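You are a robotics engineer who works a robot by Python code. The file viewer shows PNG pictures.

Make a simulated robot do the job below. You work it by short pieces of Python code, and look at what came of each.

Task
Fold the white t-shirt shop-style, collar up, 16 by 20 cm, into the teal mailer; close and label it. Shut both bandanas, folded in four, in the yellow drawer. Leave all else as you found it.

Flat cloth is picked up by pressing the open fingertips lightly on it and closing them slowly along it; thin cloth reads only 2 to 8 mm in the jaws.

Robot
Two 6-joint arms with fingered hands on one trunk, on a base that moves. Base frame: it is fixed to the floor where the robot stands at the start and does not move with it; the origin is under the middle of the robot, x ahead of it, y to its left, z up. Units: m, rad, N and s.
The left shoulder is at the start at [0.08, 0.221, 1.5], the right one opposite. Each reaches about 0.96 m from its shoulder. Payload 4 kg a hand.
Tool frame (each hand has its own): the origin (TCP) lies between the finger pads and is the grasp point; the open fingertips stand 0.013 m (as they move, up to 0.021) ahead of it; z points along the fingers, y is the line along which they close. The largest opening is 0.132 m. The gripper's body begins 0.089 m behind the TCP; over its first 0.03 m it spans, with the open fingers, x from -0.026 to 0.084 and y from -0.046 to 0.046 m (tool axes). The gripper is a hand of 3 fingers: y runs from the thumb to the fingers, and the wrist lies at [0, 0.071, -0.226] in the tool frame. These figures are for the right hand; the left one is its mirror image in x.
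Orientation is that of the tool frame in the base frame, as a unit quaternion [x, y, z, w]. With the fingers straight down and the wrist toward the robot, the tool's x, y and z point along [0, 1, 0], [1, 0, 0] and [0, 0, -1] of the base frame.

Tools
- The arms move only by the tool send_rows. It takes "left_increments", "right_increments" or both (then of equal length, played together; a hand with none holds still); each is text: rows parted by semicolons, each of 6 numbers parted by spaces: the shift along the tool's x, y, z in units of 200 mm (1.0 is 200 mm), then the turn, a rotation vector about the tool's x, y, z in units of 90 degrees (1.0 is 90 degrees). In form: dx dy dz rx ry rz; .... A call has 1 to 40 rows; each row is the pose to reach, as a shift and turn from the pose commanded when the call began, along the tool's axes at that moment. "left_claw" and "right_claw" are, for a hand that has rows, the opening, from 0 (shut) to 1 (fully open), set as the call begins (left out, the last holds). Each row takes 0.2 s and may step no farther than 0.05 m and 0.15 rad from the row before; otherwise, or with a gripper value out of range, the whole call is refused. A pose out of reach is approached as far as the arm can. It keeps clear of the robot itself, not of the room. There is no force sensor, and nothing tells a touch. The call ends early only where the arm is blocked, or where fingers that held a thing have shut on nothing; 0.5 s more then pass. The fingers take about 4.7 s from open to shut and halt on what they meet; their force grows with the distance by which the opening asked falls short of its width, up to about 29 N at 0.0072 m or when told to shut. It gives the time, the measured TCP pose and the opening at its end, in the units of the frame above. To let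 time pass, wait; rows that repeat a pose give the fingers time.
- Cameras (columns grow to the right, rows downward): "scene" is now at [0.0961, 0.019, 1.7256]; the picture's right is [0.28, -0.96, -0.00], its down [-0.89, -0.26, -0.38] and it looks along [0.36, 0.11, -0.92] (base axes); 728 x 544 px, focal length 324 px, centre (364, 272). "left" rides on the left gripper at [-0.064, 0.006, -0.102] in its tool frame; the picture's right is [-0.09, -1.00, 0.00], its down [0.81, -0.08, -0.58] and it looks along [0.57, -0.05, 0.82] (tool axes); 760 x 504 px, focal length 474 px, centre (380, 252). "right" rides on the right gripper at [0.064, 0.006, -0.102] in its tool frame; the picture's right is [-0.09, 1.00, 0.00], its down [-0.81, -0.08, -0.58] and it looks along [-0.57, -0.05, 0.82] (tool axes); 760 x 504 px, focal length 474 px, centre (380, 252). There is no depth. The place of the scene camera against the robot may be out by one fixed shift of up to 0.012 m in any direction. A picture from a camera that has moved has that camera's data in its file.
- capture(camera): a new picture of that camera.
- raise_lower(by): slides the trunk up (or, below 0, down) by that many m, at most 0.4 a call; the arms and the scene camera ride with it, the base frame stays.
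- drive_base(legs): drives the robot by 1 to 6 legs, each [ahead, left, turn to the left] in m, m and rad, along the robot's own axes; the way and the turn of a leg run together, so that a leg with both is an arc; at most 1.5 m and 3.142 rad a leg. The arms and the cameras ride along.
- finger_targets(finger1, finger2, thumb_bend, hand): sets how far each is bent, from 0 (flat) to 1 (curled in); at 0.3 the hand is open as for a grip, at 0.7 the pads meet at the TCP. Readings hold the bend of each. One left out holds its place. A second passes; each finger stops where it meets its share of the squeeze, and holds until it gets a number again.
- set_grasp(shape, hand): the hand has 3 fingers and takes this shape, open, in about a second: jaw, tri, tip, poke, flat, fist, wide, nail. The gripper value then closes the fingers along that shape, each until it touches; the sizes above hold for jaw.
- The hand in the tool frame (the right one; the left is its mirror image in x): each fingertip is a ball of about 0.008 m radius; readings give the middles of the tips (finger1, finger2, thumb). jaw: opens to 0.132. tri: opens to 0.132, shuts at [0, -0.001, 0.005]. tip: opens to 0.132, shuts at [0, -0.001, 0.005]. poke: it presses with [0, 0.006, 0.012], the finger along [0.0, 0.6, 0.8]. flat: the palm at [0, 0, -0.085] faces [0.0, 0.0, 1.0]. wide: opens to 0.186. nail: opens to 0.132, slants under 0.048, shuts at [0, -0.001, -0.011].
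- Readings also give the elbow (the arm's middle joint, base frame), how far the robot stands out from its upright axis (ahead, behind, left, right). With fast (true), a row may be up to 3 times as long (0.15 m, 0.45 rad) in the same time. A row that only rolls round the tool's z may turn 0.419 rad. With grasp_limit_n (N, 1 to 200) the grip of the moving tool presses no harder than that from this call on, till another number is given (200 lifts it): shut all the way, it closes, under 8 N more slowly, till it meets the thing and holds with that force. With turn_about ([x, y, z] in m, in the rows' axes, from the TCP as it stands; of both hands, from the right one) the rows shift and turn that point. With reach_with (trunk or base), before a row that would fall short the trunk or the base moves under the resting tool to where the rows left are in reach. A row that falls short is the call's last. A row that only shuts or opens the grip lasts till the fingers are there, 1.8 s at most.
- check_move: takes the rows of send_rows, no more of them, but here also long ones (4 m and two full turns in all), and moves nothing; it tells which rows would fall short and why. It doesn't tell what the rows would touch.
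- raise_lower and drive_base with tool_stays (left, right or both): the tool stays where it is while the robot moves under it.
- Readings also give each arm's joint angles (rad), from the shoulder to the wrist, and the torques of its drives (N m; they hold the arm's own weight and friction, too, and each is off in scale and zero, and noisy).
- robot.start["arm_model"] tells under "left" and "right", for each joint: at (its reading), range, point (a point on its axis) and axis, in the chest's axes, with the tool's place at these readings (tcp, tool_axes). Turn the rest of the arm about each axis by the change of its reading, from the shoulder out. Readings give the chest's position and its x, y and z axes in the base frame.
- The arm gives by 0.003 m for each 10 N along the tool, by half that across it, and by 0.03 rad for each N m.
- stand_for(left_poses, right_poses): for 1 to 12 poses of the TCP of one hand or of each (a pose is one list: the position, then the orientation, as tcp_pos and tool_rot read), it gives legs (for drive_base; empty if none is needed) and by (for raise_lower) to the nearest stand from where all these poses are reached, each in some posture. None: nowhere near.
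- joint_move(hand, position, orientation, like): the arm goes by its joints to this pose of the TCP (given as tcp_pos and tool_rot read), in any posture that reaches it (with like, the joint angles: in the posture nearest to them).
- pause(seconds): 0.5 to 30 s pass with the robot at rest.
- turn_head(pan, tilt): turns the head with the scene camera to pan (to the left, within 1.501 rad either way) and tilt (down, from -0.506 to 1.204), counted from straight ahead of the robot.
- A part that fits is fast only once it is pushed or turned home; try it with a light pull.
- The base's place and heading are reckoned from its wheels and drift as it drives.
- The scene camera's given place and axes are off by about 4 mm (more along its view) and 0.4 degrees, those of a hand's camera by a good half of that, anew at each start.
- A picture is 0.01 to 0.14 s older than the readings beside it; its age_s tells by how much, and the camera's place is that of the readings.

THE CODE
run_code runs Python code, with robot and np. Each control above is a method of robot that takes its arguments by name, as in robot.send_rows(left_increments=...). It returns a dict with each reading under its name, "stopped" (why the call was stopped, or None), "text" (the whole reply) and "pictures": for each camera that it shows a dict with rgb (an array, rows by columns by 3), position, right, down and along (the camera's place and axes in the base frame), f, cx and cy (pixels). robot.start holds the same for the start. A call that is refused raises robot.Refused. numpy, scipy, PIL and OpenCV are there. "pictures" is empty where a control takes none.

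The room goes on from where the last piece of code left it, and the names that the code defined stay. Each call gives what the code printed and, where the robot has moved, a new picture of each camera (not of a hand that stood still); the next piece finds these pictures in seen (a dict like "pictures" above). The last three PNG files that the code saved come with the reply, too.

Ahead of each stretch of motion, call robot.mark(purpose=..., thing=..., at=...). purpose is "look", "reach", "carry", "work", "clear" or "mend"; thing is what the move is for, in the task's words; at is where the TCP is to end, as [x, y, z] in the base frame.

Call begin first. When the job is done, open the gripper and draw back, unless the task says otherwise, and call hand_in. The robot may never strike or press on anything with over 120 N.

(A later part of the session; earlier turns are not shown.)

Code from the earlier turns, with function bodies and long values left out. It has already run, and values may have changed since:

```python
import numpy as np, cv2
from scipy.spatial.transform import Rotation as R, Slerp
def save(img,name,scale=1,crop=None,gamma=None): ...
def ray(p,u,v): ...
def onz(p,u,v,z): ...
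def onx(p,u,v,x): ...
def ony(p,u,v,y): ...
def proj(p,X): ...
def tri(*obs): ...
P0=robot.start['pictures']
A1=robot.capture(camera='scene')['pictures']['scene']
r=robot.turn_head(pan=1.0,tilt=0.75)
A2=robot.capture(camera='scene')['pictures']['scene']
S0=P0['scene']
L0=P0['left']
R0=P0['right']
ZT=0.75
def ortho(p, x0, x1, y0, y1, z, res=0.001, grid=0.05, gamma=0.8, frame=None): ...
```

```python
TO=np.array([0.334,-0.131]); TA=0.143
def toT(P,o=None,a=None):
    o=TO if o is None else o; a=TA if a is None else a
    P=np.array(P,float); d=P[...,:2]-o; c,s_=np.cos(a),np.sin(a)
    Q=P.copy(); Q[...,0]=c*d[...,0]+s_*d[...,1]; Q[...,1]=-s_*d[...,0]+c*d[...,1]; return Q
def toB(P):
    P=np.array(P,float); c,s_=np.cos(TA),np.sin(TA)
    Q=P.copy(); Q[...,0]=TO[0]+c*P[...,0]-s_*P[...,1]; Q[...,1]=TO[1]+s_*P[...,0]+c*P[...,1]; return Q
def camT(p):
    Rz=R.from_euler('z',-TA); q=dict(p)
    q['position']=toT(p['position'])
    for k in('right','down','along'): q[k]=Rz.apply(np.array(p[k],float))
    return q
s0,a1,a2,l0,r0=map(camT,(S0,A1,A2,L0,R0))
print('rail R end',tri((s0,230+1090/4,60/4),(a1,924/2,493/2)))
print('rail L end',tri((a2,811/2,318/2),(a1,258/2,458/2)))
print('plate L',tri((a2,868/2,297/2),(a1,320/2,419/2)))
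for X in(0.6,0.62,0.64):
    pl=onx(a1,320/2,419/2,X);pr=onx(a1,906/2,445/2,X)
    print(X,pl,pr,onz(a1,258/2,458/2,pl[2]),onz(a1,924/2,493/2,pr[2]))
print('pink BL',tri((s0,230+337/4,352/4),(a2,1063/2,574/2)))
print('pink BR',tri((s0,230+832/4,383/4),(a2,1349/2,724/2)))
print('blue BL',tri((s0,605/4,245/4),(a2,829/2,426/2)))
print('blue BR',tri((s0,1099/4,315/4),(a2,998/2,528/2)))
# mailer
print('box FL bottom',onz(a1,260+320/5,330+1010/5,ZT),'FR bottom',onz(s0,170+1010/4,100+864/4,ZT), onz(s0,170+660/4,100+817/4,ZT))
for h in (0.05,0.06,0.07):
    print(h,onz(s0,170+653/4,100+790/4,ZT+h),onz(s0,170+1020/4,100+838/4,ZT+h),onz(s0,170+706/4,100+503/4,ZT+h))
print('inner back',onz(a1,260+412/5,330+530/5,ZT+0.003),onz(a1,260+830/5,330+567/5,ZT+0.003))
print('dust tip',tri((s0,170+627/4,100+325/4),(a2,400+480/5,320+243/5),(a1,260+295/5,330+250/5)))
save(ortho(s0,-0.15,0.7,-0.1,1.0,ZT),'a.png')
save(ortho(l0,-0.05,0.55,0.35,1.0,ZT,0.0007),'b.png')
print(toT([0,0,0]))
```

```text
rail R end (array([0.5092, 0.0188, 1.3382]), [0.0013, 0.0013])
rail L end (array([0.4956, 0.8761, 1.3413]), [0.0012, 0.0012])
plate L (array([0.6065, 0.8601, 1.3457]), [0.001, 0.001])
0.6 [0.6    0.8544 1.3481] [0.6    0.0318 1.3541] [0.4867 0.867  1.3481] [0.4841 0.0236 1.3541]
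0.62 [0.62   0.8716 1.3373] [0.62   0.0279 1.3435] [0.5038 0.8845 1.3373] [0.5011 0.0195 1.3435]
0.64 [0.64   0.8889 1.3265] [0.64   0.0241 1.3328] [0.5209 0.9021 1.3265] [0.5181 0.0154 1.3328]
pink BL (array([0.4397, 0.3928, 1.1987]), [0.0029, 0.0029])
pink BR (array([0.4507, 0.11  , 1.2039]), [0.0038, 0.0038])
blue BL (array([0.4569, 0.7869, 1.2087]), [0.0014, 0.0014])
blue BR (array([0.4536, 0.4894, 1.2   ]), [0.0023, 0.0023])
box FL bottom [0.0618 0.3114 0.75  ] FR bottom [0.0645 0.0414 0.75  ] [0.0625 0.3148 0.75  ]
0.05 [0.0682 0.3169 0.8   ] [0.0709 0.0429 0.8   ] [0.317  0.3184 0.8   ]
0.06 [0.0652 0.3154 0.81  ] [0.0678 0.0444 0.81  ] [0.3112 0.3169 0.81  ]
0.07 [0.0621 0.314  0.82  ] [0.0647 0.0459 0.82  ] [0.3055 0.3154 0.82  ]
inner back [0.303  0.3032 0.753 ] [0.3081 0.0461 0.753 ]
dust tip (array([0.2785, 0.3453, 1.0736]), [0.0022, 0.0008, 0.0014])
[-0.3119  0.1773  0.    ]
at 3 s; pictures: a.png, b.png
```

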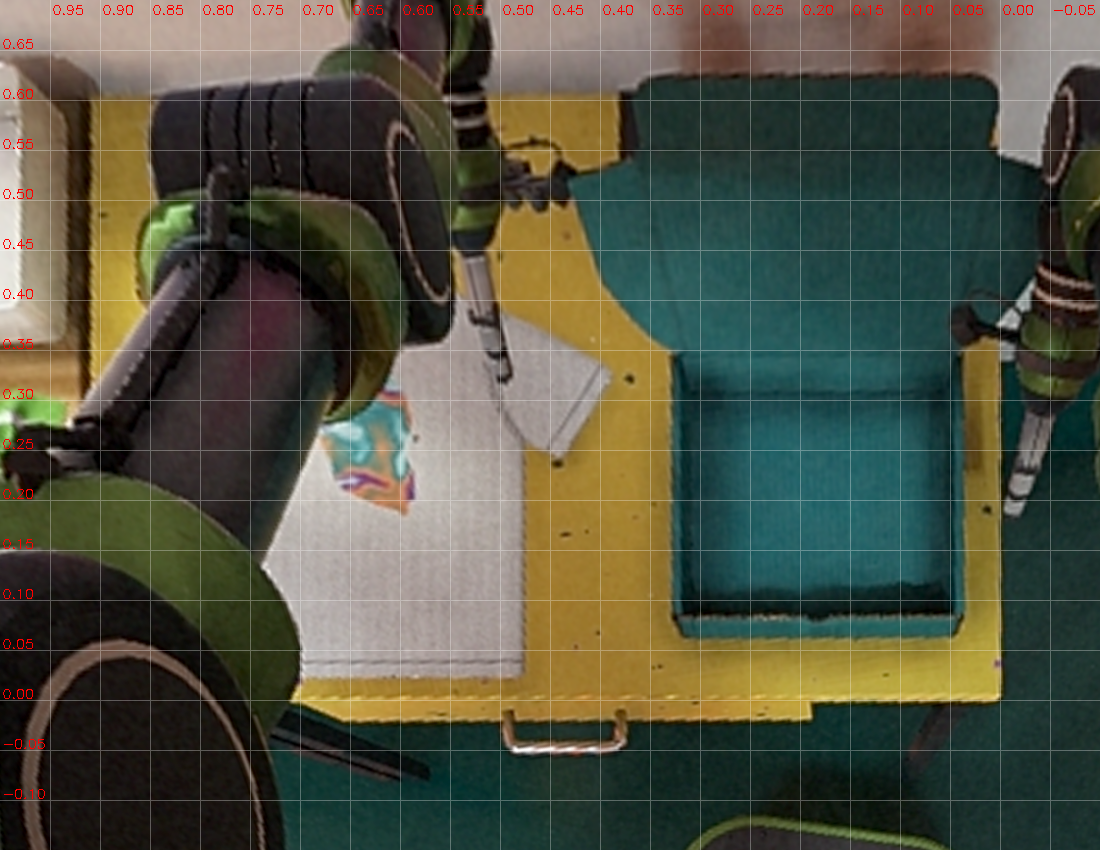

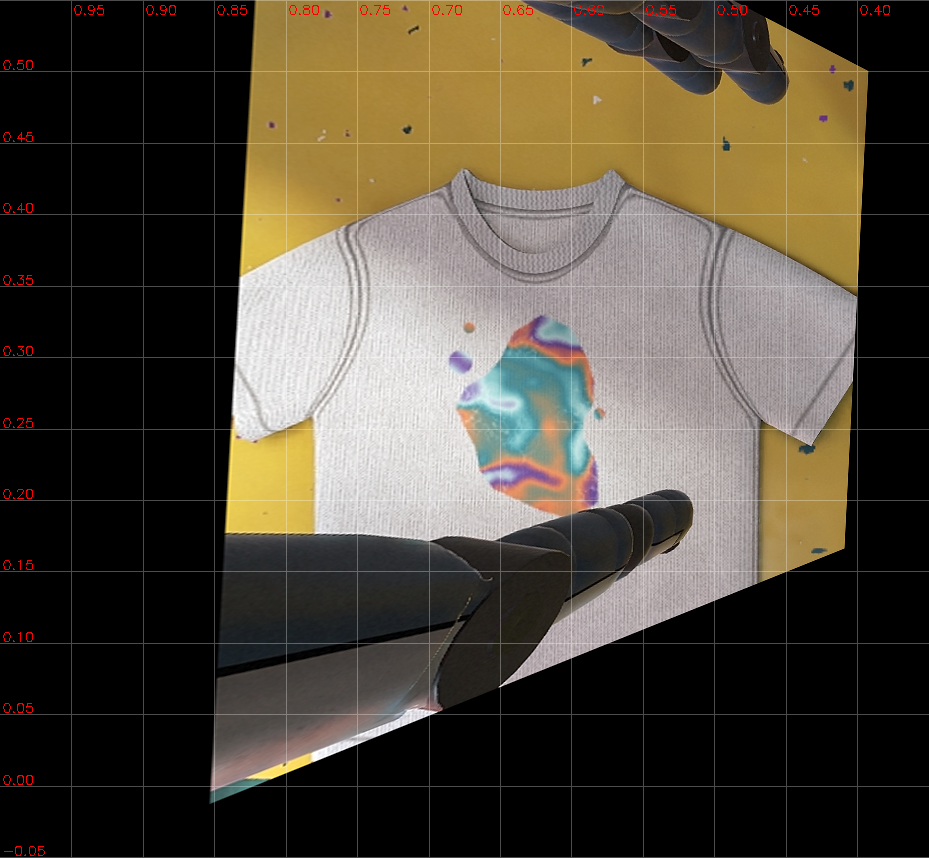

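```python
AM=robot.start['arm_model']
def _rot(ax,a):
    ax=np.array(ax,float); n=np.linalg.norm(ax)
    if n<1e-6: return np.eye(3)
    ax=ax/n; K=np.array([[0,-ax[2],ax[1]],[ax[2],0,-ax[0]],[-ax[1],ax[0],0]])
    return np.eye(3)+np.sin(a)*K+(1-np.cos(a))*K@K
def fk(h,q):
    m=AM[h]; Rm=np.eye(3); t=np.zeros(3); pts=[];axs=[]
    for i in range(7):
        p=Rm@np.array(m['point'][i])+t; a=Rm@np.array(m['axis'][i]); pts.append(p);axs.append(a)
        Ri=_rot(a,q[i]-m['at'][i]); Rm=Ri@Rm; t=Ri@(t-p)+p
    return Rm@np.array(m['tcp'])+t, Rm@np.array(m['tool_axes']).T, np.array(pts), np.array(axs)
LIM=np.array(AM['left']['range'])
def ik(h,p,Rt,q0,it=60,lim=True):
    q=np.array(q0,float)
    for k in range(it):
        P,Rm,pts,axs=fk(h,q)
        e=np.r_[p-P,0.3*R.from_matrix(Rt@Rm.T).as_rotvec()]
        if np.linalg.norm(e)<2e-5: break
        J=np.vstack([np.cross(axs,P-pts).T,0.3*axs.T])
        dq=J.T@np.linalg.solve(J@J.T+1e-5*np.eye(6),e)
        m=np.abs(dq).max()
        if m>0.3: dq*=0.3/m
        q=q+dq
        if lim: q=np.clip(q,LIM[:,0],LIM[:,1])
    return q,np.linalg.norm(e)
def ik_all(h,p,Rt):
    out=[]
    for j5 in(-2,0,2):
        for j6 in(-1,1):
            for j7 in(-2,0,2):
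                q,e=ik(h,p,Rt,[0,0.5,0,1.0,j5,j6,j7],80)
                if e<1e-3 and not any(np.abs(q-o).max()<0.05 for o in out): out.append(q)
    return out
for h in('left','right'):
    P,Rm,pts,axs=fk(h,AM[h]['at']); print(h,P,[(Rm.T@(p-P)) for p in pts[5:]],Rm.T@axs[6])
    print(np.linalg.norm(pts[3]-pts[1]),np.linalg.norm(pts[5]-pts[3]))
def Rtool(yaw=0,tilt=0,roll=0):
    # start: z down, tool y=+x ; yaw about world z ; tilt>0: fingertips lean to +x(world) ; roll>0: fingertips lean to +y(world)
    B=np.array([[0,1,0],[1,0,0],[0,0,-1.]]).T
    return R.from_euler('x',roll,degrees=True).as_matrix()@R.from_euler('y',-tilt,degrees=True).as_matrix()@R.from_euler('z',yaw,degrees=True).as_matrix()@B
for zc in(1.5,1.3,1.15):
  for x in(0.35,0.7):
    for yaw in(0,45,90,135,180,-135,-90,-45):
        sols=ik_all('left',np.array([x,0.13,0.76-zc]),Rtool(yaw))
        print(zc,x,yaw,[np.round(q[[0,1,3,4,5,6]],2).tolist() for q in sols])
```

```text
left [ 0.5985  0.3471 -0.6117] [array([ 0.    ,  0.0708, -0.2255]), array([-0.    ,  0.0257, -0.172 ])] [ 0.      0.6428 -0.766 ]
0.37692166294868223 0.34415070826601535
right [ 0.5497 -0.1098 -0.6379] [array([ 0.0001,  0.0708, -0.2256]), array([ 0.    ,  0.0257, -0.172 ])] [-0.     -0.6428  0.7661]
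0.3769039134845909 0.34418445636024875
1.5 0.35 0 [[-0.26, 0.01, 1.25, 0.18, -1.94, 0.26]]
1.5 0.35 45 [[-0.12, -0.07, 1.33, 0.54, -1.72, 0.87], [-0.12, -0.07, 1.34, -2.6, 1.72, -2.28]]
1.5 0.35 90 [[-0.07, -0.21, 1.46, 0.73, -1.29, 1.42], [-0.07, -0.21, 1.47, -2.41, 1.29, -1.72]]
1.5 0.35 135 [[-0.18, -0.32, 1.56, 0.59, -0.73, 2.19], [-0.18, -0.32, 1.56, -2.55, 0.72, -0.95]]
1.5 0.35 180 [[-0.42, -0.34, 1.57, -0.46, -0.63, -2.44], [-0.42, -0.34, 1.57, 2.69, 0.63, 0.71]]
1.5 0.35 -135 [[-0.56, -0.23, 1.49, -0.74, -1.19, -1.53], [-0.56, -0.23, 1.49, 2.4, 1.19, 1.61]]
1.5 0.35 -90 [[-0.53, -0.09, 1.36, -0.59, -1.65, -0.97], [-0.53, -0.09, 1.36, 2.55, 1.65, 2.17]]
1.5 0.35 -45 [[-0.41, 0.0, 1.26, -0.25, -1.91, -0.38]]
1.5 0.7 0 []
1.5 0.7 45 []
1.5 0.7 90 []
1.5 0.7 135 []
1.5 0.7 180 []
1.5 0.7 -135 []
1.5 0.7 -90 []
1.5 0.7 -45 []
1.3 0.35 0 []
1.3 0.35 45 []
1.3 0.35 90 [[-0.07, -0.27, 2.12, 0.71, -1.74, 1.8], [-0.07, -0.27, 2.12, -2.43, 1.74, -1.34]]
1.3 0.35 135 [[-0.18, -0.41, 2.22, -2.74, 1.23, -0.63], [-0.18, -0.41, 2.22, 0.4, -1.24, 2.51]]
1.3 0.35 180 [[-0.42, -0.42, 2.23, -0.29, -1.17, -2.7], [-0.42, -0.42, 2.23, 2.86, 1.17, 0.44]]
1.3 0.35 -135 [[-0.56, -0.3, 2.14, -0.68, -1.64, -1.92], [-0.56, -0.3, 2.14, 2.47, 1.64, 1.23]]
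1.3 0.35 -90 []
1.3 0.35 -45 []
1.3 0.7 0 []
1.3 0.7 45 []
1.3 0.7 90 [[-0.03, 0.77, 0.69, 0.7, -1.47, 1.53], [-0.03, 0.77, 0.69, -2.44, 1.47, -1.61]]
1.3 0.7 135 [[-0.07, 0.56, 1.06, -2.65, 1.11, -0.82], [-0.07, 0.56, 1.06, 0.49, -1.11, 2.32]]
1.3 0.7 180 [[-0.16, 0.51, 1.15, -0.12, -0.97, -2.95]]
1.3 0.7 -135 [[-0.24, 0.62, 0.96, -0.62, -1.24, -2.02], [-0.24, 0.62, 0.97, 2.52, 1.24, 1.12]]
1.3 0.7 -90 [[-0.25, 0.93, 0.39, -0.67, -1.53, -1.22], [-0.25, 0.93, 0.39, 2.47, 1.54, 1.92]]
1.3 0.7 -45 []
1.15 0.35 0 []
1.15 0.35 45 []
1.15 0.35 90 []
1.15 0.35 135 [[-0.18, -0.22, 2.55, -2.76, 1.72, -0.43], [-0.18, -0.22, 2.55, 0.38, -1.72, 2.71]]
1.15 0.35 180 [[-0.42, -0.24, 2.57, -0.26, -1.67, -2.84]]
1.15 0.35 -135 []
1.15 0.35 -90 []
1.15 0.35 -45 []
1.15 0.7 0 []
1.15 0.7 45 []
1.15 0.7 90 [[-0.03, 0.77, 1.13, 0.72, -1.8, 1.81], [-0.03, 0.77, 1.13, -2.42, 1.8, -1.33]]
1.15 0.7 135 [[-0.07, 0.63, 1.39, -2.7, 1.47, -0.64], [-0.07, 0.63, 1.39, 0.44, -1.47, 2.51]]
1.15 0.7 180 [[-0.16, 0.59, 1.46, -0.1, -1.36, -3.0]]
1.15 0.7 -135 [[-0.24, 0.67, 1.31, -0.58, -1.58, -2.25], [-0.24, 0.67, 1.31, 2.56, 1.58, 0.9]]
1.15 0.7 -90 [[-0.25, 0.84, 1.0, -0.73, -1.94, -1.56], [-0.25, 0.84, 1.0, 2.41, 1.94, 1.58]]
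1.15 0.7 -45 []
at 3 s; pictures: none, as the robot has not moved
```

```python
def margin(q):
    m=np.minimum(q-LIM[:,0],LIM[:,1]-q); m[2]=9; return m.min()
for yaw in(0,22,35,45,60):
  for tilt in (0,5):
    best=[]
    for zc in np.arange(1.3,1.46,0.02):
        xm=None
        q=np.array(AM['left']['at'])
        for x in np.arange(0.55,0.75,0.005):
            q,e=ik('left',np.array([x,0.125,0.767-zc]),Rtool(yaw,tilt),q)
            if e<1e-3 and margin(q)>0.04 and q[3]>0.25: xm=x
        best.append((round(zc,2),None if xm is None else round(xm,3)))
    print(yaw,tilt,[b for b in best if b[1]])
```

```text
0 0 [(np.float64(1.34), np.float64(0.625)), (np.float64(1.36), np.float64(0.615)), (np.float64(1.38), np.float64(0.6)), (np.float64(1.4), np.float64(0.59)), (np.float64(1.42), np.float64(0.575)), (np.float64(1.44), np.float64(0.56))]
0 5 [(np.float64(1.3), np.float64(0.67)), (np.float64(1.32), np.float64(0.66)), (np.float64(1.34), np.float64(0.65)), (np.float64(1.36), np.float64(0.635)), (np.float64(1.38), np.float64(0.625)), (np.float64(1.4), np.float64(0.61)), (np.float64(1.42), np.float64(0.6)), (np.float64(1.44), np.float64(0.585))]
22 0 [(np.float64(1.3), np.float64(0.655)), (np.float64(1.32), np.float64(0.645)), (np.float64(1.34), np.float64(0.635)), (np.float64(1.36), np.float64(0.625)), (np.float64(1.38), np.float64(0.61)), (np.float64(1.4), np.float64(0.595)), (np.float64(1.42), np.float64(0.585)), (np.float64(1.44), np.float64(0.565))]
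22 5 [(np.float64(1.3), np.float64(0.675)), (np.float64(1.32), np.float64(0.665)), (np.float64(1.34), np.float64(0.655)), (np.float64(1.36), np.float64(0.645)), (np.float64(1.38), np.float64(0.635)), (np.float64(1.4), np.float64(0.62)), (np.float64(1.42), np.float64(0.605)), (np.float64(1.44), np.float64(0.59))]
35 0 [(np.float64(1.3), np.float64(0.665)), (np.float64(1.32), np.float64(0.655)), (np.float64(1.34), np.float64(0.645)), (np.float64(1.36), np.float64(0.63)), (np.float64(1.38), np.float64(0.62)), (np.float64(1.4), np.float64(0.605)), (np.float64(1.42), np.float64(0.59)), (np.float64(1.44), np.float64(0.575))]
35 5 [(np.float64(1.3), np.float64(0.685)), (np.float64(1.32), np.float64(0.675)), (np.float64(1.34), np.float64(0.665)), (np.float64(1.36), np.float64(0.655)), (np.float64(1.38), np.float64(0.64)), (np.float64(1.4), np.float64(0.63)), (np.float64(1.42), np.float64(0.615)), (np.float64(1.44), np.float64(0.6))]
45 0 [(np.float64(1.3), np.float64(0.675)), (np.float64(1.32), np.float64(0.665)), (np.float64(1.34), np.float64(0.65)), (np.float64(1.36), np.float64(0.64)), (np.float64(1.38), np.float64(0.63)), (np.float64(1.4), np.float64(0.615)), (np.float64(1.42), np.float64(0.6)), (np.float64(1.44), np.float64(0.585))]
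45 5 [(np.float64(1.3), np.float64(0.695)), (np.float64(1.32), np.float64(0.685)), (np.float64(1.34), np.float64(0.675)), (np.float64(1.36), np.float64(0.66)), (np.float64(1.38), np.float64(0.65)), (np.float64(1.4), np.float64(0.635)), (np.float64(1.42), np.float64(0.625)), (np.float64(1.44), np.float64(0.61))]
60 0 [(np.float64(1.3), np.float64(0.69)), (np.float64(1.32), np.float64(0.68)), (np.float64(1.34), np.float64(0.665)), (np.float64(1.36), np.float64(0.655)), (np.float64(1.38), np.float64(0.645)), (np.float64(1.4), np.float64(0.63)), (np.float64(1.42), np.float64(0.615)), (np.float64(1.44), np.float64(0.6))]
60 5 [(np.float64(1.3), np.float64(0.71)), (np.float64(1.32), np.float64(0.7)), (np.float64(1.34), np.float64(0.69)), (np.float64(1.36), np.float64(0.675)), (np.float64(1.38), np.float64(0.665)), (np.float64(1.4), np.float64(0.65)), (np.float64(1.42), np.float64(0.635)), (np.float64(1.44), np.float64(0.62))]
at 3 s; pictures: none, as the robot has not moved
```

```python
lib = r'''
from scipy.interpolate import PchipInterpolator, CubicHermiteSpline
HANDS=('left','right')
def RzT(): return R.from_euler('z',TA).as_matrix()
def pose2B(v):
    v=np.array(v,float); return toB(v[:3]), RzT()@Rtool(*v[3:6])
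def R2ang(Rm,near=None):
    B=np.array([[0,1,0],[1,0,0],[0,0,-1.]]).T
    a=R.from_matrix(Rm@B.T).as_euler('XYZ',degrees=True)
    v=np.array([a[2],-a[1],a[0]])
    if near is not None: v[0]+=360*np.round((near[0]-v[0])/360)
    return v
def measB(h,r=None):
    r=r or LAST
    return np.array(r[h+'_tcp_pos'],float), R.from_quat(r[h+'_tool_rot']).as_matrix()
def meas(h,r=None):
    p,Rm=measB(h,r); return np.r_[toT(p),R2ang(RzT().T@Rm,CUR[h][3:] if h in CUR else None)]
def sync(hands=HANDS):
    for h in hands:
        CMD[h]=measB(h); CUR[h]=meas(h)
def resync_frame():
    for h in HANDS:
        p,Rm=CMD[h]; CUR[h]=np.r_[toT(p),R2ang(RzT().T@Rm,CUR[h][3:])]
def upd(r):
    global LAST
    LAST=r
    if r.get('stopped'): print('STOPPED:',r['stopped'])
    return r
def status(full=False):
    r=LAST
    for h in HANDS:
        m=meas(h); print(h,'T',np.round(m[:3],4),np.round(m[3:],1),'err mm',np.round((m[:3]-CUR[h][:3])*1000,1),'w',r[h+'_gripper_width'],'bend',r[h+'_bend'])
        if full: print('   q',r[h+'_joint angles'],'tau',r[h+'_joint torques'],'tips',r[h+'_fingertips'])
    b=r['robot x, y, heading']; print('t',r['t'],'base T',toT([b[0],b[1],0])[:2],round(b[2]-TA,4),'chest z',r['chest position'][2])
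def plan(L=None,Rr=None,v=0.035,w=0.11,n=None,start=None):
    """keyframes (x,y,z,yaw,tilt,roll) per hand, in the table frame -> sampled poses"""
    K={}
    st=start or CUR
    if L is not None: K['left']=np.vstack([st['left']]+[np.array(k,float) for k in L])
    if Rr is not None: K['right']=np.vstack([st['right']]+[np.array(k,float) for k in Rr])
    m=len(next(iter(K.values())))-1
    vs=np.broadcast_to(v,(m,))
    dur=[]
    for i in range(m):
        d=0.5
        for k in K.values():
            d=max(d,np.linalg.norm(k[i+1,:3]-k[i,:3])/vs[i], np.radians(np.linalg.norm(k[i+1,3:]-k[i,3:]))/w)
        if i==0: d+=0.6
        if i==m-1: d+=0.6
        if n is not None and n[i]: d=n[i]
        dur.append(d)
    t=np.r_[0,np.cumsum(dur)]
    N=int(np.ceil(t[-1]-1e-6))
    while True:
        ts=np.linspace(0,t[-1],N+1); out={}; ok=True
        for h,k in K.items():
            dv=PchipInterpolator(t,k).derivative()(t); 
            dv[0]=0.4*(k[1]-k[0])/dur[0]; dv[-1]=0.3*(k[-1]-k[-2])/dur[-1]
            S=CubicHermiteSpline(t,k,dv)(ts); out[h]=S[1:]
            Rs=R.from_matrix([Rtool(*s[3:]) for s in S])
            if np.linalg.norm(np.diff(S[:,:3],axis=0),axis=1).max()>0.048 or (Rs[:-1].inv()*Rs[1:]).magnitude().max()>0.145: ok=False
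        if ok: return out
        N+=1
def rows_for(h,S):
    p0,R0_=CMD[h]; rows=[]
    for s in S:
        p,Rm=pose2B(s)
        rows.append(' '.join('%.5f'%x for x in np.r_[R0_.T@(p-p0)/0.2,R.from_matrix(R0_.T@Rm).as_rotvec()/(np.pi/2)]))
    return '; '.join(rows)
def play(T,lw=None,rw=None,**kw):
    N=len(next(iter(T.values()))); T=dict(T)
    if lw is not None and 'left' not in T: T['left']=np.tile(CUR['left'],(N,1))
    if rw is not None and 'right' not in T: T['right']=np.tile(CUR['right'],(N,1))
    for a in range(0,N,40):
        args=dict(kw)
        for h,S in T.items(): args[h+'_increments']=rows_for(h,S[a:a+40])
        if a==0:
            if lw is not None: args['left_claw']=float(np.clip(lw/WMAX['left'],0,1))
            if rw is not None: args['right_claw']=float(np.clip(rw/WMAX['right'],0,1))
        r=upd(robot.send_rows(**args))
        if r.get('stopped'):
            print(r['text'][:600]); sync(list(T)); return r
        for h,S in T.items():
            CUR[h]=np.array(S[a:a+40][-1]); CMD[h]=pose2B(CUR[h])
        bad=[h for h in T if np.linalg.norm(measB(h)[0]-CMD[h][0])>0.012]
        if bad: print('FAR FROM AIM',bad, r['text'][:300]); return r
    return r
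def chk(T):
    args={h+'_increments':rows_for(h,S[:40]) for h,S in T.items()}
    print(robot.check_move(**args)['text'][:700])
def segd(a,b,c,d):
    u=b-a;v=d-c;w=a-c;A=u@u;B=u@v;C=v@v;D=u@w;E=v@w;den=A*C-B*B
    s=np.clip((B*E-C*D)/den,0,1) if den>1e-12 else 0.
    t=np.clip((B*s+E)/max(C,1e-12),0,1); s=np.clip((B*t-D)/max(A,1e-12),0,1)
    return np.linalg.norm(w+s*u-t*v)
def caps(h,q,C,Rc,wd=0.03):
    P,Rm,pts,axs=fk(h,q); f=lambda x:C+Rc@x
    sg=1 if h=='right' else -1
    t=lambda x,y,z:f(P+Rm@np.array([x*sg,y,z]))
    y=wd/2+0.008
    return {'upper':(f(pts[1]),f(pts[3]),0.048),'elbow':(f(pts[3]-0.035*axs[3]),f(pts[3]+0.035*axs[3]),0.055),
      'fore':(f(pts[3]),f(pts[5]),0.04),'wrist':(f(pts[5]-0.02*axs[5]),f(pts[5]+0.02*axs[5]),0.04),
      'neck':(f(pts[5]),t(0,0,-0.141),0.036),'palm':(t(0,-0.015,-0.115),t(0,0.015,-0.115),0.032),
      'cam':(t(0.03,0.006,-0.12),t(0.066,0.006,-0.108),0.018),
      'f':(t(0,max(0.045,y),-0.05),t(0,y,0.004),0.012),'th':(t(0,-max(0.045,y),-0.05),t(0,-y,0.004),0.009)}
def boxd(a,b,box):
    lo,hi=np.array(box[0]),np.array(box[1]); S=a+np.linspace(0,1,14)[:,None]*(b-a)
    return np.linalg.norm(np.maximum(0,np.maximum(lo-S,S-hi)),axis=1).min()
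def sim(T,base=None,zc=None,q0=None,obs=None,verbose=True,start=None,wd=0.03):
    r=LAST; b=r['robot x, y, heading']
    if base is None: base=np.r_[toT([b[0],b[1],0])[:2],b[2]-TA]
    if zc is None: zc=r['chest position'][2]
    Rc=R.from_euler('z',base[2]).as_matrix(); C=np.array([base[0],base[1],zc])+Rc@np.array([0.006,0,-0.004])
    q={h:np.array(r[h+'_joint angles'] if q0 is None else q0[h],float) for h in HANDS}
    N=len(next(iter(T.values()))); obs=OBS if obs is None else obs
    res={h:dict(err=0,marg=9,dq=0,j4=9) for h in T}; mind={}
    for i in range(N):
        for h in T:
            s=T[h][i]; qn,e=ik(h,Rc.T@(s[:3]-C),Rc.T@Rtool(*s[3:]),q[h],40)
            d=res[h]; d['err']=max(d['err'],e); 
            if margin(qn)<d['marg']: 
                d['marg']=margin(qn); m=np.minimum(qn-LIM[:,0],LIM[:,1]-qn); m[2]=9; d['at']=(i,int(m.argmin())+1)
            if i>0 or q0 is None: d['dq']=max(d['dq'],np.abs(qn-q[h]).max())
            d['j4']=min(d['j4'],qn[3]); q[h]=qn
        cp={h:caps(h,q[h],C,Rc,wd) for h in HANDS}
        for a,A in cp['left'].items():
            for b_,B in cp['right'].items():
                d=segd(A[0],A[1],B[0],B[1])-A[2]-B[2]
                if d<mind.get('arms',(9,))[0]: mind['arms']=(round(d,3),i,a,b_)
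        for h in HANDS:
            for a,A in cp[h].items():
                for o,box in obs.items():
                    if o=='table' and a in('f','th'): continue
                    d=boxd(A[0],A[1],box)-A[2]
                    if d<mind.get(o,(9,))[0]: mind[o]=(round(d,3),i,h,a)
    if verbose:
        print('rows',N)
        for h in T: print(' ',h,{k:(round(float(x),3) if not isinstance(x,tuple) else x) for k,x in res[h].items()},'q',np.round(q[h],2))
        print('  clear',{k:(float(x[0]),)+x[1:] for k,x in mind.items() if x[0]<0.08})
    return q,res,mind
def cap(c):
    p=robot.capture(camera=c)['pictures'][c]; return camT(p)
'''
open('lib.py','w').write(lib); exec(lib)
CMD={};CUR={};WMAX={'left':0.132,'right':0.132}
LAST=robot.capture(camera='scene'); print(LAST.keys())
if 'left_tcp_pos' not in LAST: LAST=r
sync(); status(True)
OBS={'table':((0,0,0.6),(0.6,0.91,0.75)),'wall':((0.62,-1,0),(0.7,2,2)),'lid':((0.29,0.0,0.82),(0.315,0.357,1.125)),'box':((0.06,0.04,0.75),(0.31,0.317,0.82)),
     'rail':((0.44,0.02,1.19),(0.62,0.88,1.35)),'tray':((0.3,0.92,0.7),(0.62,1.35,0.83))}
```

```text
dict_keys(['stopped', 'text', 'taken', 'pictures'])
left T [0.336  0.4359 0.8829] [-8.2 -0.3 -0. ] err mm [0. 0. 0.] w 0.132 bend [0.3, 0.3, 0.3]
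   q [0.211, 0.841, 0.0, 0.333, -0.14, -1.859, -0.204] tau [-0.2, 22.28, -2.43, 5.54, -0.27, -0.82, -0.26] tips [[-0.0124, 0.0747, 0.0044], [0.0119, 0.0735, 0.0052], [-0.0003, -0.0757, 0.0042]]
right T [ 0.223  -0.0092  0.8579] [-8.2 -0.2  0. ] err mm [0. 0. 0.] w 0.132 bend [0.3, 0.3, 0.3]
   q [-0.202, 0.56, 0.0, 0.775, 0.145, -2.019, 0.22] tau [-0.65, 17.36, 2.47, 5.83, 0.51, -0.25, -0.12] tips [[0.0119, 0.0733, 0.0045], [-0.0119, 0.0742, 0.0061], [0.0004, -0.0752, 0.0043]]
t 2.9 base T [-0.3127  0.1788] -0.139 chest z 1.4995
at 3 s; pictures: none, as the robot has not moved
```

```python
def rob2T(v):
    b=LAST['robot x, y, heading']; o=toT([b[0],b[1],0]); a=b[2]-TA; Rz=R.from_euler('z',a).as_matrix()
    return np.r_[o+Rz@np.array(v[:3]),R2ang(Rz@Rtool(*v[3:]),[v[3]])]
T1=plan([rob2T([0.40,0.26,1.17,35,25,0])],[rob2T([0.40,-0.26,1.17,-35,25,0])])
q1,_,_=sim(T1); chk(T1)
# flip from the stand
YC=0.624
base=np.array([-0.27,0.635,0]); 
st={'left':np.array([0.13,0.635+0.26,0.97,35,25,0]),'right':np.array([0.13,0.635-0.26,0.97,-35,25,0])}
def mir(ks,yc): 
    return [[k[0],yc+k[1],k[2],k[3],k[4],k[5]] for k in ks],[[k[0],yc-k[1],k[2],-k[3],k[4],-k[5]] for k in ks]
ks=[[0.36,0.135,0.85,35,5,0],[0.385,0.125,0.77,35,0,0]]
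Tt=plan(*mir(ks,YC),start=st); q2,_,_=sim(Tt,base,1.30,q1)
st2={h:Tt[h][-1] for h in HANDS}
ks=[[0.37,0.125,0.85,30,15,0],[0.36,0.125,1.12,20,60,0],[0.37,0.125,1.19,20,70,0]]
Tt=plan(*mir(ks,YC),start=st2); q3,_,_=sim(Tt,base,1.30,q2)
st3={h:Tt[h][-1] for h in HANDS}
ks=[[0.34,0.125,1.12,20,60,0],[0.2,0.125,0.95,20,50,0],[0.05,0.125,0.785,20,45,0]]
Tt=plan(*mir(ks,YC),start=st3); q4,_,_=sim(Tt,base,1.30,q3)
```

```text
rows 13
  left {'err': 0.347, 'marg': 0.0, 'dq': 0.293, 'j4': 0.626, 'at': (0, 6)} q [ 0.51  0.26  0.    2.52  1.44 -2.01  1.41]
  right {'err': 0.33, 'marg': 0.0, 'dq': 0.238, 'j4': 0.926, 'at': (0, 6)} q [ 0.51  0.26  0.    2.52  1.44 -2.01  1.42]
  clear {'lid': (-0.03, 0, 'right', 'wrist'), 'box': (0.055, 0, 'right', 'th'), 'rail': (0.04, 1, 'left', 'wrist')}
left hand would fall short: row 2, 3, 4, 5, 6, 7, 8, 9, 10, 11, 12, 13 (row 2: joint 5 at its end (1 is at the shoulder); short by 0.024 m and 0.052 rad; no clear posture reaches the last pose from here; it does with the base -0.318 m ahead and 0.318 to the left; with reach_with the robot looks for a place from which the rows are in reach)
right hand would fall short: row 1, 2, 3, 4, 5, 6, 7, 8, 9, 10, 11, 12, 13 (row 1: joint 5 at its end (1 is at the shoulder); short by 0.016 m and 0.035 rad; no clear posture reaches the last pose from here; it does with the base -0.318 m ahead and -0.318 to the left; with reach_with the robot looks for a place from which the rows are in reach)
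left finger
rows 12
  left {'err': 0.321, 'marg': 0.0, 'dq': 0.225, 'j4': 0.657, 'at': (0, 6)} q [-0.1   0.81  0.    0.66  0.48 -1.99  0.8 ]
  right {'err': 0.322, 'marg': 0.0, 'dq': 0.222, 'j4': 0.678, 'at': (0, 6)} q [-0.07  0.8   0.    0.68  0.46 -2.01  0.77]
  clear {'lid': (-0.004, 5, 'right', 'wrist'), 'rail': (0.058, 7, 'right', 'wrist')}
rows 14
  left {'err': 0.128, 'marg': 0.0, 'dq': 0.251, 'j4': 0.885, 'at': (0, 6)} q [-0.21  0.61  0.    2.27  0.14 -2.01  0.55]
  right {'err': 0.134, 'marg': 0.0, 'dq': 0.249, 'j4': 0.901, 'at': (0, 6)} q [-0.16  0.61  0.    2.29  0.18 -2.01  0.53]
  clear {'lid': (0.051, 4, 'right', 'wrist'), 'rail': (0.023, 10, 'right', 'f')}
rows 17
  left {'err': 0.143, 'marg': 0.0, 'dq': 0.106, 'j4': 2.279, 'at': (0, 6)} q [-0.58 -0.64  0.    2.37  0.12 -1.52  0.84]
  right {'err': 0.149, 'marg': 0.0, 'dq': 0.109, 'j4': 2.294, 'at': (0, 6)} q [-0.46 -0.67  0.    2.39  0.15 -1.52  0.72]
  clear {'rail': (0.033, 0, 'right', 'f')}
at 3 s; pictures: scene
```

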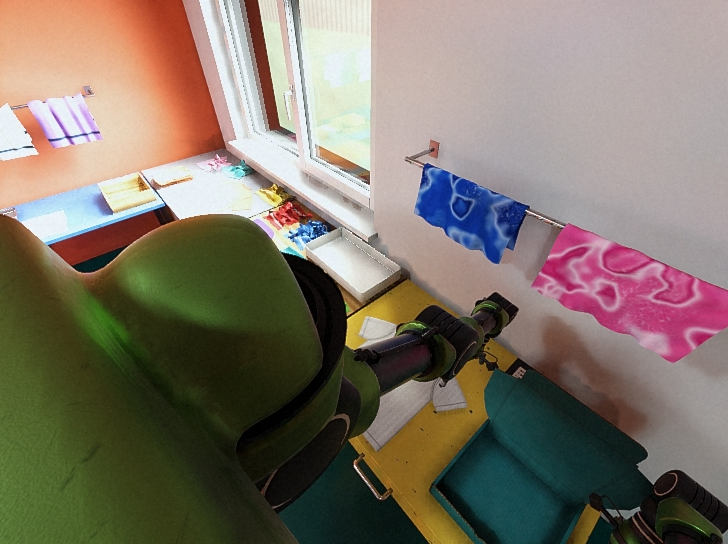

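```python
T1=plan([rob2T([0.52,0.27,0.95,-60,25,0]),rob2T([0.47,0.28,1.2,-165,15,0])],[rob2T([0.47,-0.17,0.93,30,30,0]),rob2T([0.47,-0.28,1.2,165,15,0])])
q1,_,_=sim(T1); chk(T1)
base=np.array([-0.36,0.625,0]); zc=1.28
st={'left':np.array([0.11,0.625+0.28,0.98,-165,15,0]),'right':np.array([0.11,0.625-0.28,0.98,165,15,0])}
ks=[[0.36,0.135,0.86,-158,5,0],[0.385,0.125,0.77,-158,0,0]]
Tt=plan(*mir(ks,YC),start=st); q2,_,_=sim(Tt,base,zc,q1)
st2={h:Tt[h][-1] for h in HANDS}
ks=[[0.37,0.125,0.85,-160,5,0],[0.35,0.125,1.12,-170,25,0],[0.36,0.125,1.19,-170,30,0]]
Tt=plan(*mir(ks,YC),start=st2); q3,_,_=sim(Tt,base,zc,q2)
st3={h:Tt[h][-1] for h in HANDS}
ks=[[0.34,0.125,1.12,-165,30,0],[0.2,0.125,0.95,-160,35,0],[0.05,0.125,0.785,-158,35,0]]
Tt=plan(*mir(ks,YC),start=st3); q4,_,_=sim(Tt,base,zc,q3)
```

```text
rows 34
  left {'err': 0.013, 'marg': 0.0, 'dq': 0.222, 'j4': 0.529, 'at': (2, 6)} q [ 0.16  0.06  0.    2.55 -0.04 -1.66 -3.  ]
  right {'err': 0.033, 'marg': 0.0, 'dq': 0.154, 'j4': 0.87, 'at': (0, 6)} q [ 0.15  0.06  0.    2.55 -0.05 -1.66 -3.  ]
  clear {'lid': (-0.032, 0, 'right', 'wrist'), 'box': (0.049, 0, 'right', 'th'), 'rail': (0.046, 0, 'left', 'wrist')}
left hand would fall short: row 3, 4, 5, 6, 7, 8, 9, 34 (row 3: joint 5 at its end (1 is at the shoulder); short by 0.011 m and 0.087 rad; no clear posture reaches the last pose from here; it does with the base 0.0 m ahead and 0.1 to the left; it does with the tool turned by [-0.244, -0.07, -0.07] rad about the base axes; with reach_with the robot looks for a place from which the rows are in reach)
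right hand would fall short: row 1, 2, 3, 4, 5, 6, 7, 8, 9, 10, 11, 12, 13, 14, 15, 16, 17, 18, 19, 20, 21, 22, 23, 24, 25, 26, 27, 28, 29, 30, 31, 32, 33, 34 (row 1: joint 5 at its end (1 is at the shoulder); short by 0.006 m and 0.035 rad; no clear posture reaches the last pose from here; it doe
rows 13
  left {'err': 0.002, 'marg': 0.0, 'dq': 0.157, 'j4': 0.95, 'at': (0, 7)} q [-0.2   0.68  0.    0.95 -0.42 -1.07 -2.46]
  right {'err': 0.001, 'marg': 0.0, 'dq': 0.157, 'j4': 0.951, 'at': (0, 7)} q [-0.2   0.68  0.    0.95 -0.42 -1.07 -2.46]
  clear {'lid': (0.034, 6, 'right', 'cam')}
rows 14
  left {'err': 0.0, 'marg': 0.094, 'dq': 0.139, 'j4': 1.055, 'at': (13, 7)} q [-0.23  0.83  0.    1.88 -0.32 -1.53 -2.91]
  right {'err': 0.0, 'marg': 0.093, 'dq': 0.139, 'j4': 1.055, 'at': (13, 7)} q [-0.23  0.84  0.    1.88 -0.33 -1.53 -2.91]
  clear {'lid': (0.061, 7, 'right', 'cam'), 'rail': (0.049, 13, 'left', 'th')}
rows 16
  left {'err': 0.0, 'marg': 0.127, 'dq': 0.14, 'j4': 1.908, 'at': (0, 7)} q [-0.7  -0.52  0.    2.2  -1.15 -1.03 -1.66]
  right {'err': 0.0, 'marg': 0.126, 'dq': 0.14, 'j4': 1.907, 'at': (0, 7)} q [-0.7  -0.52  0.    2.2  -1.15 -1.03 -1.67]
  clear {'rail': (0.056, 0, 'right', 'th')}
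at 3 s; pictures: scene
```

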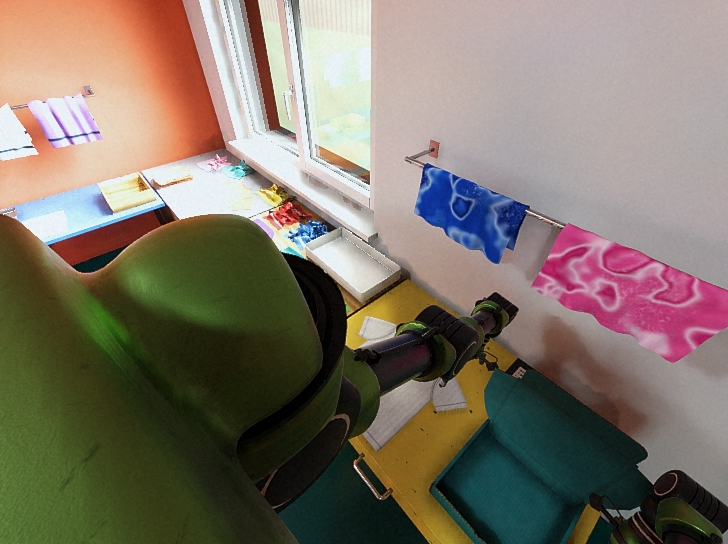

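```python
T1=plan([rob2T([0.60,0.34,0.90,-8,15,0]),rob2T([0.55,0.31,0.98,-75,35,0]),rob2T([0.52,0.27,1.15,-150,10,0])],
        [rob2T([0.545,-0.12,0.868,4,15,0]),rob2T([0.49,-0.21,0.95,75,35,0]),rob2T([0.52,-0.27,1.15,150,10,0])],w=0.125)
q1,_,_=sim(T1); chk(T1)
for i in range(0,8): 
    _,_,m=sim({h:T1[h][:i+1][-1:] for h in HANDS},verbose=False); print(i,m['lid'])
```

```text
rows 27
  left {'err': 0.0, 'marg': 0.026, 'dq': 0.296, 'j4': 0.629, 'at': (1, 6)} q [ 0.04  0.13  0.    2.29 -0.3  -1.61 -2.77]
  right {'err': 0.009, 'marg': 0.0, 'dq': 0.196, 'j4': 0.917, 'at': (0, 6)} q [ 0.04  0.13  0.    2.29 -0.3  -1.61 -2.77]
  clear {'lid': (-0.026, 0, 'right', 'wrist'), 'box': (0.048, 0, 'right', 'th'), 'rail': (0.047, 0, 'left', 'wrist')}
right hand would fall short: row 1 (row 1: joint 5 at its end (1 is at the shoulder); short by 0.004 m and 0.052 rad; another posture of the arm reaches the last pose; with reach_with the robot looks for a place from which the rows are in reach)
left fingertips at the last pose, as now bent (base frame): [[0.446, 0.245, 1.135], [0.458, 0.224, 1.137], [0.579, 0.31, 1.16]]
right fingertips at the last pose, as now bent (base frame): [[0.45, -0.241, 1.134], [0.461, -0.22, 1.136], [0.583, -0.305, 1.158]]
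0 (np.float64(-0.026), 0, 'right', 'wrist')
1 (np.float64(-0.004), 0, 'left', 'cam')
2 (np.float64(-0.004), 0, 'left', 'cam')
3 (np.float64(-0.0), 0, 'left', 'cam')
4 (np.float64(0.0), 0, 'left', 'wrist')
5 (np.float64(-0.003), 0, 'left', 'wrist')
6 (np.float64(-0.002), 0, 'left', 'wrist')
7 (np.float64(0.009), 0, 'left', 'wrist')
at 3 s; pictures: scene
```

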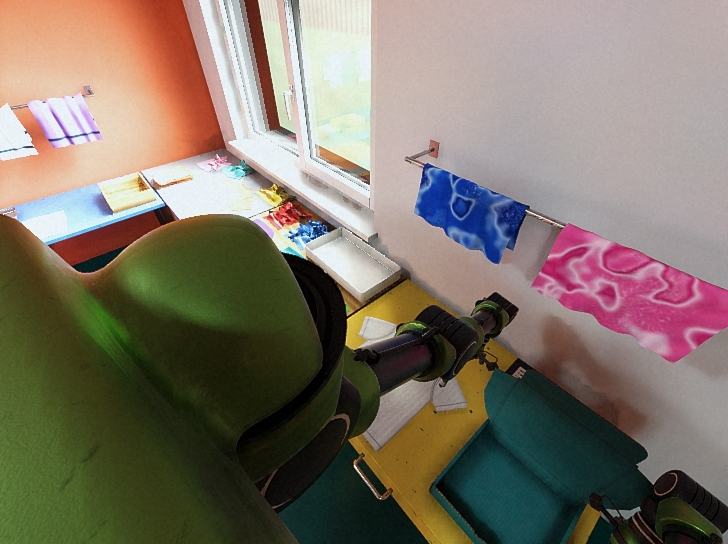

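```python
T1=plan([rob2T([0.585,0.385,0.895,-4,15,0]),rob2T([0.53,0.37,0.98,-75,35,0]),rob2T([0.52,0.27,1.15,-150,10,0])],
        [rob2T([0.552,-0.135,0.855,2,15,0]),rob2T([0.47,-0.23,0.95,75,38,0]),rob2T([0.52,-0.27,1.15,150,10,0])],w=0.125)
q1,res,_=sim(T1); chk(T1)
for i in range(0,14): 
    _,_,m=sim({h:T1[h][:i+1][-1:] for h in HANDS},verbose=False); print(i,m['lid'])
```

```text
rows 28
  left {'err': 0.0, 'marg': 0.037, 'dq': 0.315, 'j4': 0.648, 'at': (1, 6)} q [ 0.04  0.13  0.    2.29 -0.3  -1.61 -2.77]
  right {'err': 0.004, 'marg': 0.0, 'dq': 0.195, 'j4': 0.906, 'at': (0, 6)} q [ 0.04  0.13  0.    2.29 -0.3  -1.61 -2.77]
  clear {'lid': (-0.026, 0, 'right', 'wrist'), 'box': (0.051, 0, 'right', 'th'), 'rail': (0.05, 0, 'left', 'wrist')}
every row is in reach
left fingertips at the last pose, as now bent (base frame): [[0.446, 0.245, 1.135], [0.458, 0.224, 1.137], [0.579, 0.31, 1.16]]
right fingertips at the last pose, as now bent (base frame): [[0.45, -0.241, 1.134], [0.461, -0.22, 1.136], [0.583, -0.305, 1.158]]
0 (np.float64(-0.026), 0, 'right', 'wrist')
1 (np.float64(0.001), 0, 'right', 'wrist')
2 (np.float64(0.025), 0, 'right', 'wrist')
3 (np.float64(0.042), 0, 'right', 'wrist')
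4 (np.float64(0.052), 0, 'left', 'cam')
5 (np.float64(0.05), 0, 'left', 'wrist')
6 (np.float64(0.049), 0, 'left', 'wrist')
7 (np.float64(0.052), 0, 'left', 'wrist')
8 (np.float64(0.058), 0, 'left', 'wrist')
9 (np.float64(0.067), 0, 'left', 'wrist')
10 (np.float64(0.075), 0, 'left', 'f')
11 (np.float64(0.074), 0, 'left', 'f')
12 (np.float64(0.075), 0, 'left', 'f')
13 (np.float64(0.077), 0, 'left', 'f')
at 3 s; pictures: scene
```

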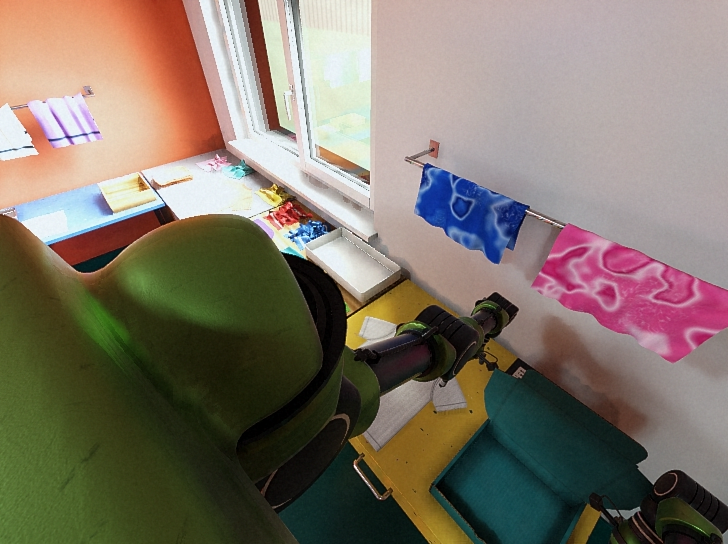

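```python
def mark(purpose,thing,atT): robot.mark(purpose=purpose,thing=thing,at=[round(float(x),3) for x in toB(np.array(atT[:3],float))])
def baseT():
    b=LAST['robot x, y, heading']; return np.r_[toT([b[0],b[1],0])[:2],b[2]-TA]
def leg_to(x,y,a=0.0):
    b=baseT(); th=a-b[2]; d=R.from_euler('z',-b[2]-th/2).apply([x-b[0],y-b[1],0])
    k=1 if abs(th)<1e-4 else (th/2)/np.sin(th/2)
    return [float(d[0]*k),float(d[1]*k),float(th)]
mark("reach","white t-shirt",[0.16,0.89,0.93])
upd(robot.turn_head(pan=0.0,tilt=1.1))
r=play(T1,lw=0.035,rw=0.035); status(True)
PA={c:cap(c) for c in('scene','left','right')}
save(PA['scene']['rgb'],'a.png',2,None,0.8)
print(leg_to(-0.36,0.625))
```

```text
left T [0.2361 0.3734 1.1519] [-158.2   10.2   -1.5] err mm [-3.6 -0.8  1.9] w 0.0336 bend [0.6, 0.6, 0.6]
   q [0.047, 0.108, 0.0, 2.316, -0.295, -1.602, -2.768] tau [-0.28, 11.16, -1.72, 5.1, -0.49, 0.25, -0.18] tips [[-0.0124, 0.0245, 0.005], [0.0118, 0.0253, 0.0052], [-0.0003, -0.0264, 0.0037]]
right T [ 0.1627 -0.1613  1.1508] [141.8  10.1  -1.4] err mm [-2.2 -0.7  0.8] w 0.0343 bend [0.59, 0.59, 0.6]
   q [0.035, 0.115, 0.0, 2.304, -0.3, -1.6, -2.761] tau [-0.76, 9.89, 2.42, 5.89, 0.21, 0.88, -0.14] tips [[0.0122, 0.0248, 0.0042], [-0.0116, 0.0249, 0.0052], [0.0001, -0.0268, 0.004]]
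t 11.5 base T [-0.3127  0.1788] -0.139 chest z 1.4995
[-0.07822351238139559, 0.44220433006088017, 0.13899999999999998]
at 12 s; pictures: scene, right, left, a.png
```

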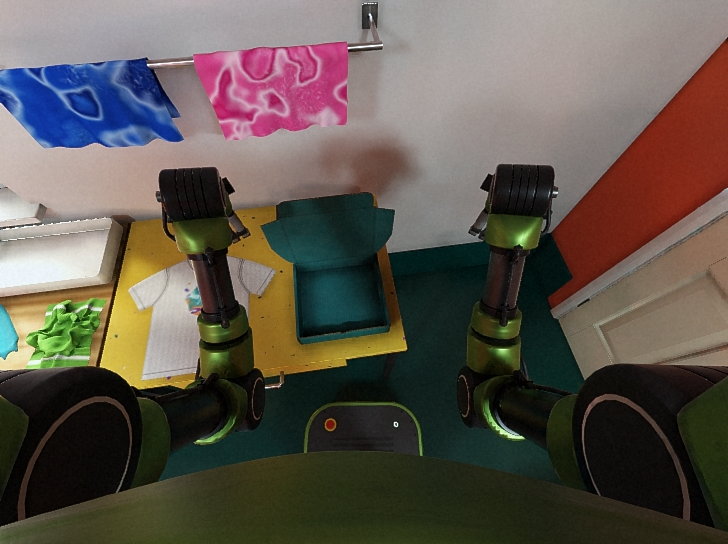

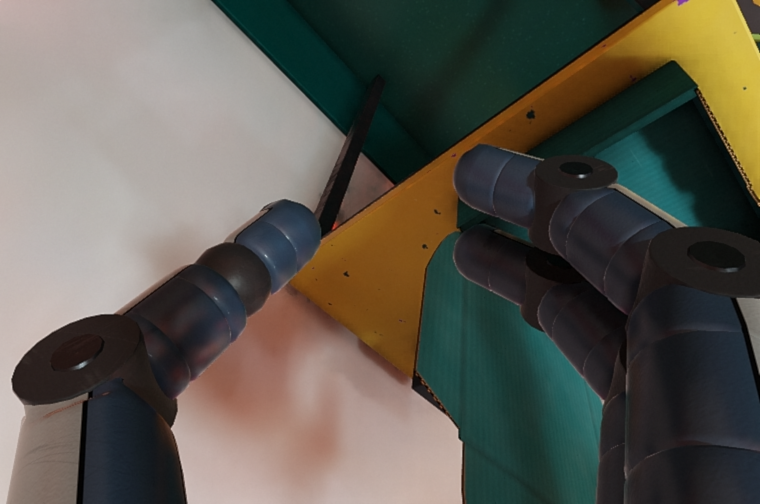

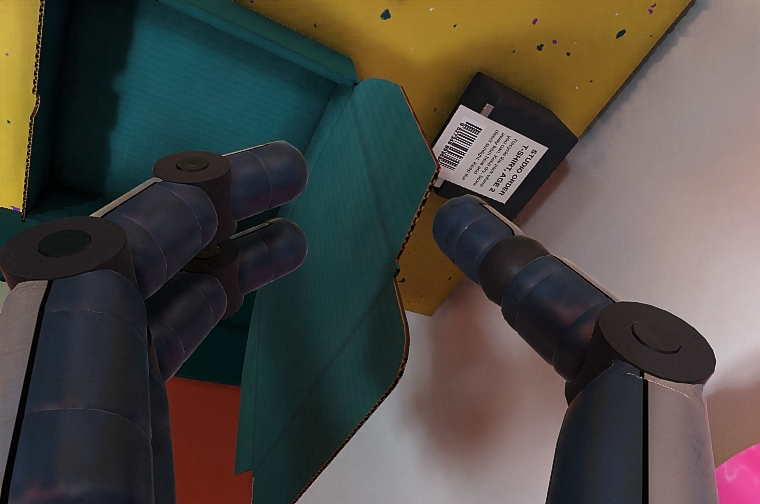

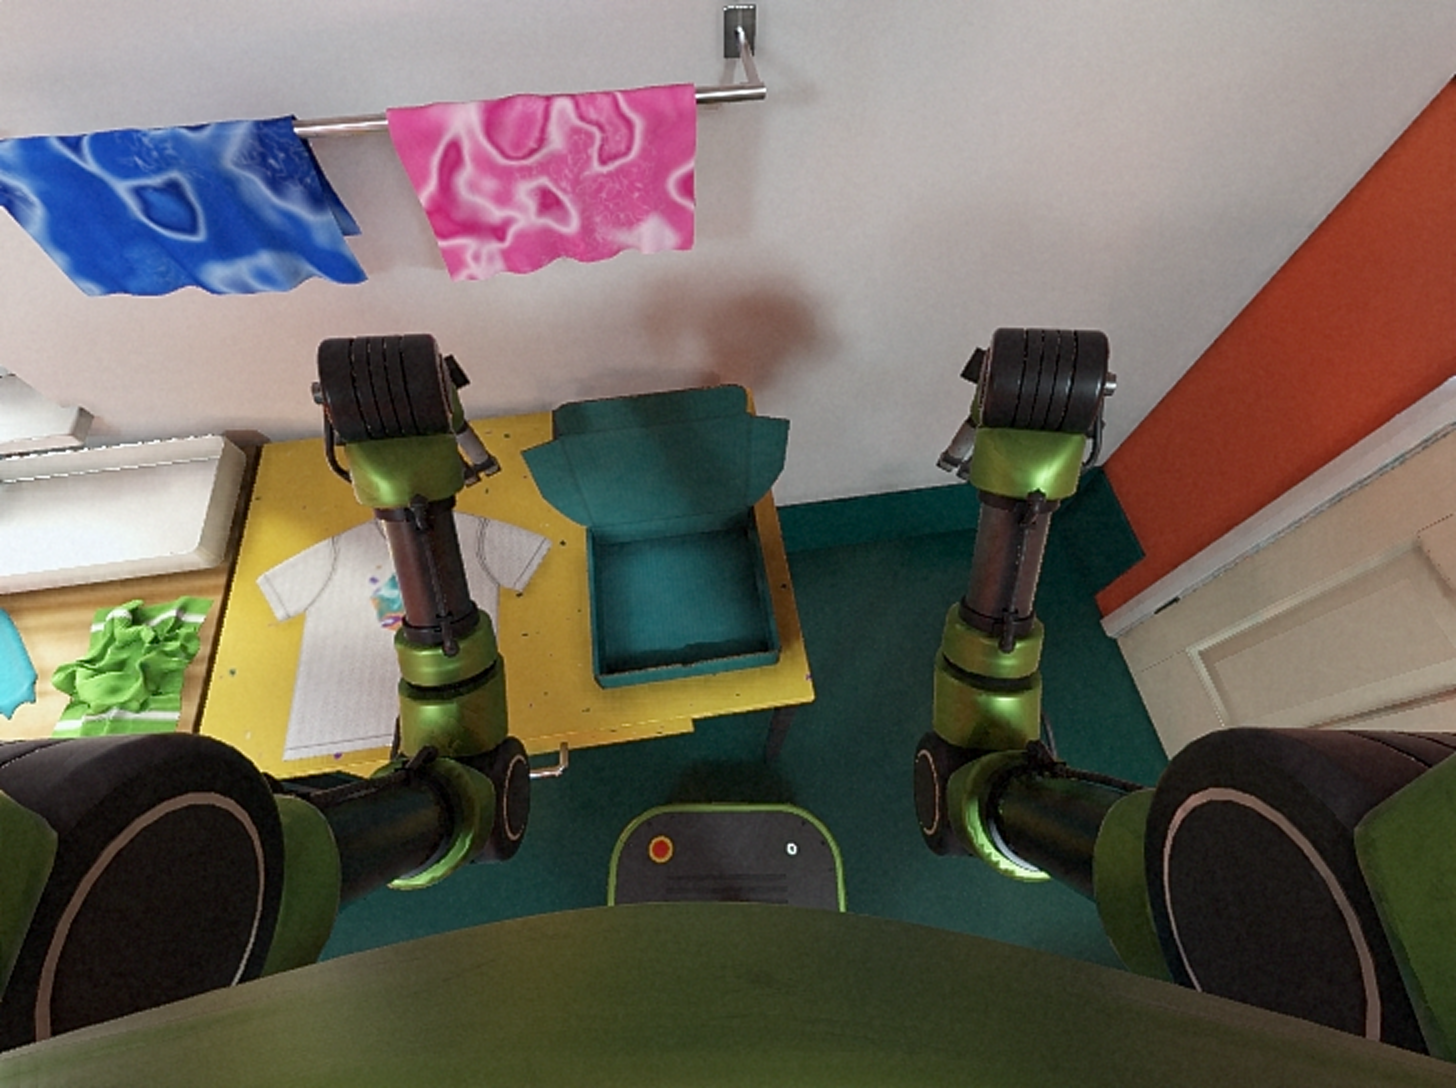

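```python
save(PA['left']['rgb'],'a.png',5,(380,40,620,260),0.7)
save(PA['left']['rgb'],'b.png',2,None,0.6)
save(PA['right']['rgb'],'c.png',2,None,0.6)
sA,lA,rA=PA['scene'],PA['left'],PA['right']
print('L dust tip',tri((lA,437,172),(sA,521/2,452/2),(s0,170+627/4,100+325/4)))
print('L lid corner',tri((lA,398,266),(sA,555/2,438/2),(s0,170+706/4,100+316/4)))
print('L hinge',tri((lA,357,81),(sA,587/2,527/2),(s0,170+706/4,100+503/4)))
print('R dust tip',tri((rA,413,378),(sA,790/2,419/2)))
print('R lid corner',tri((rA,462,435),(sA,756/2,416/2)))
print('R front top',tri((rA,697,90),(sA,779/2,653/2)))
print('R front bot',tri((rA,673,62),(sA,777/2,665/2)))
print('spot',tri((rA,530,115),(sA,786/2,586/2),(r0,291,89)))
```

```text
L dust tip (array([0.2922, 0.3525, 1.0556]), [0.0016, 0.0012, 0.0017])
L lid corner (array([0.2947, 0.304 , 1.0714]), [0.0012, 0.0035, 0.0038])
L hinge (array([0.2957, 0.3121, 0.8401]), [0.002, 0.0006, 0.0016])
R dust tip (array([0.3089, 0.0059, 1.0406]), [0.0021, 0.0021])
R lid corner (array([0.3011, 0.0536, 1.0643]), [0.0014, 0.0014])
R front top (array([0.0601, 0.0506, 0.8225]), [0.0014, 0.0014])
R front bot (array([0.0599, 0.0491, 0.7602]), [0.001, 0.001])
spot (array([0.1872, 0.0091, 0.7625]), [0.0012, 0.0029, 0.0038])
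at 12 s; pictures: a.png, b.png, c.png
```

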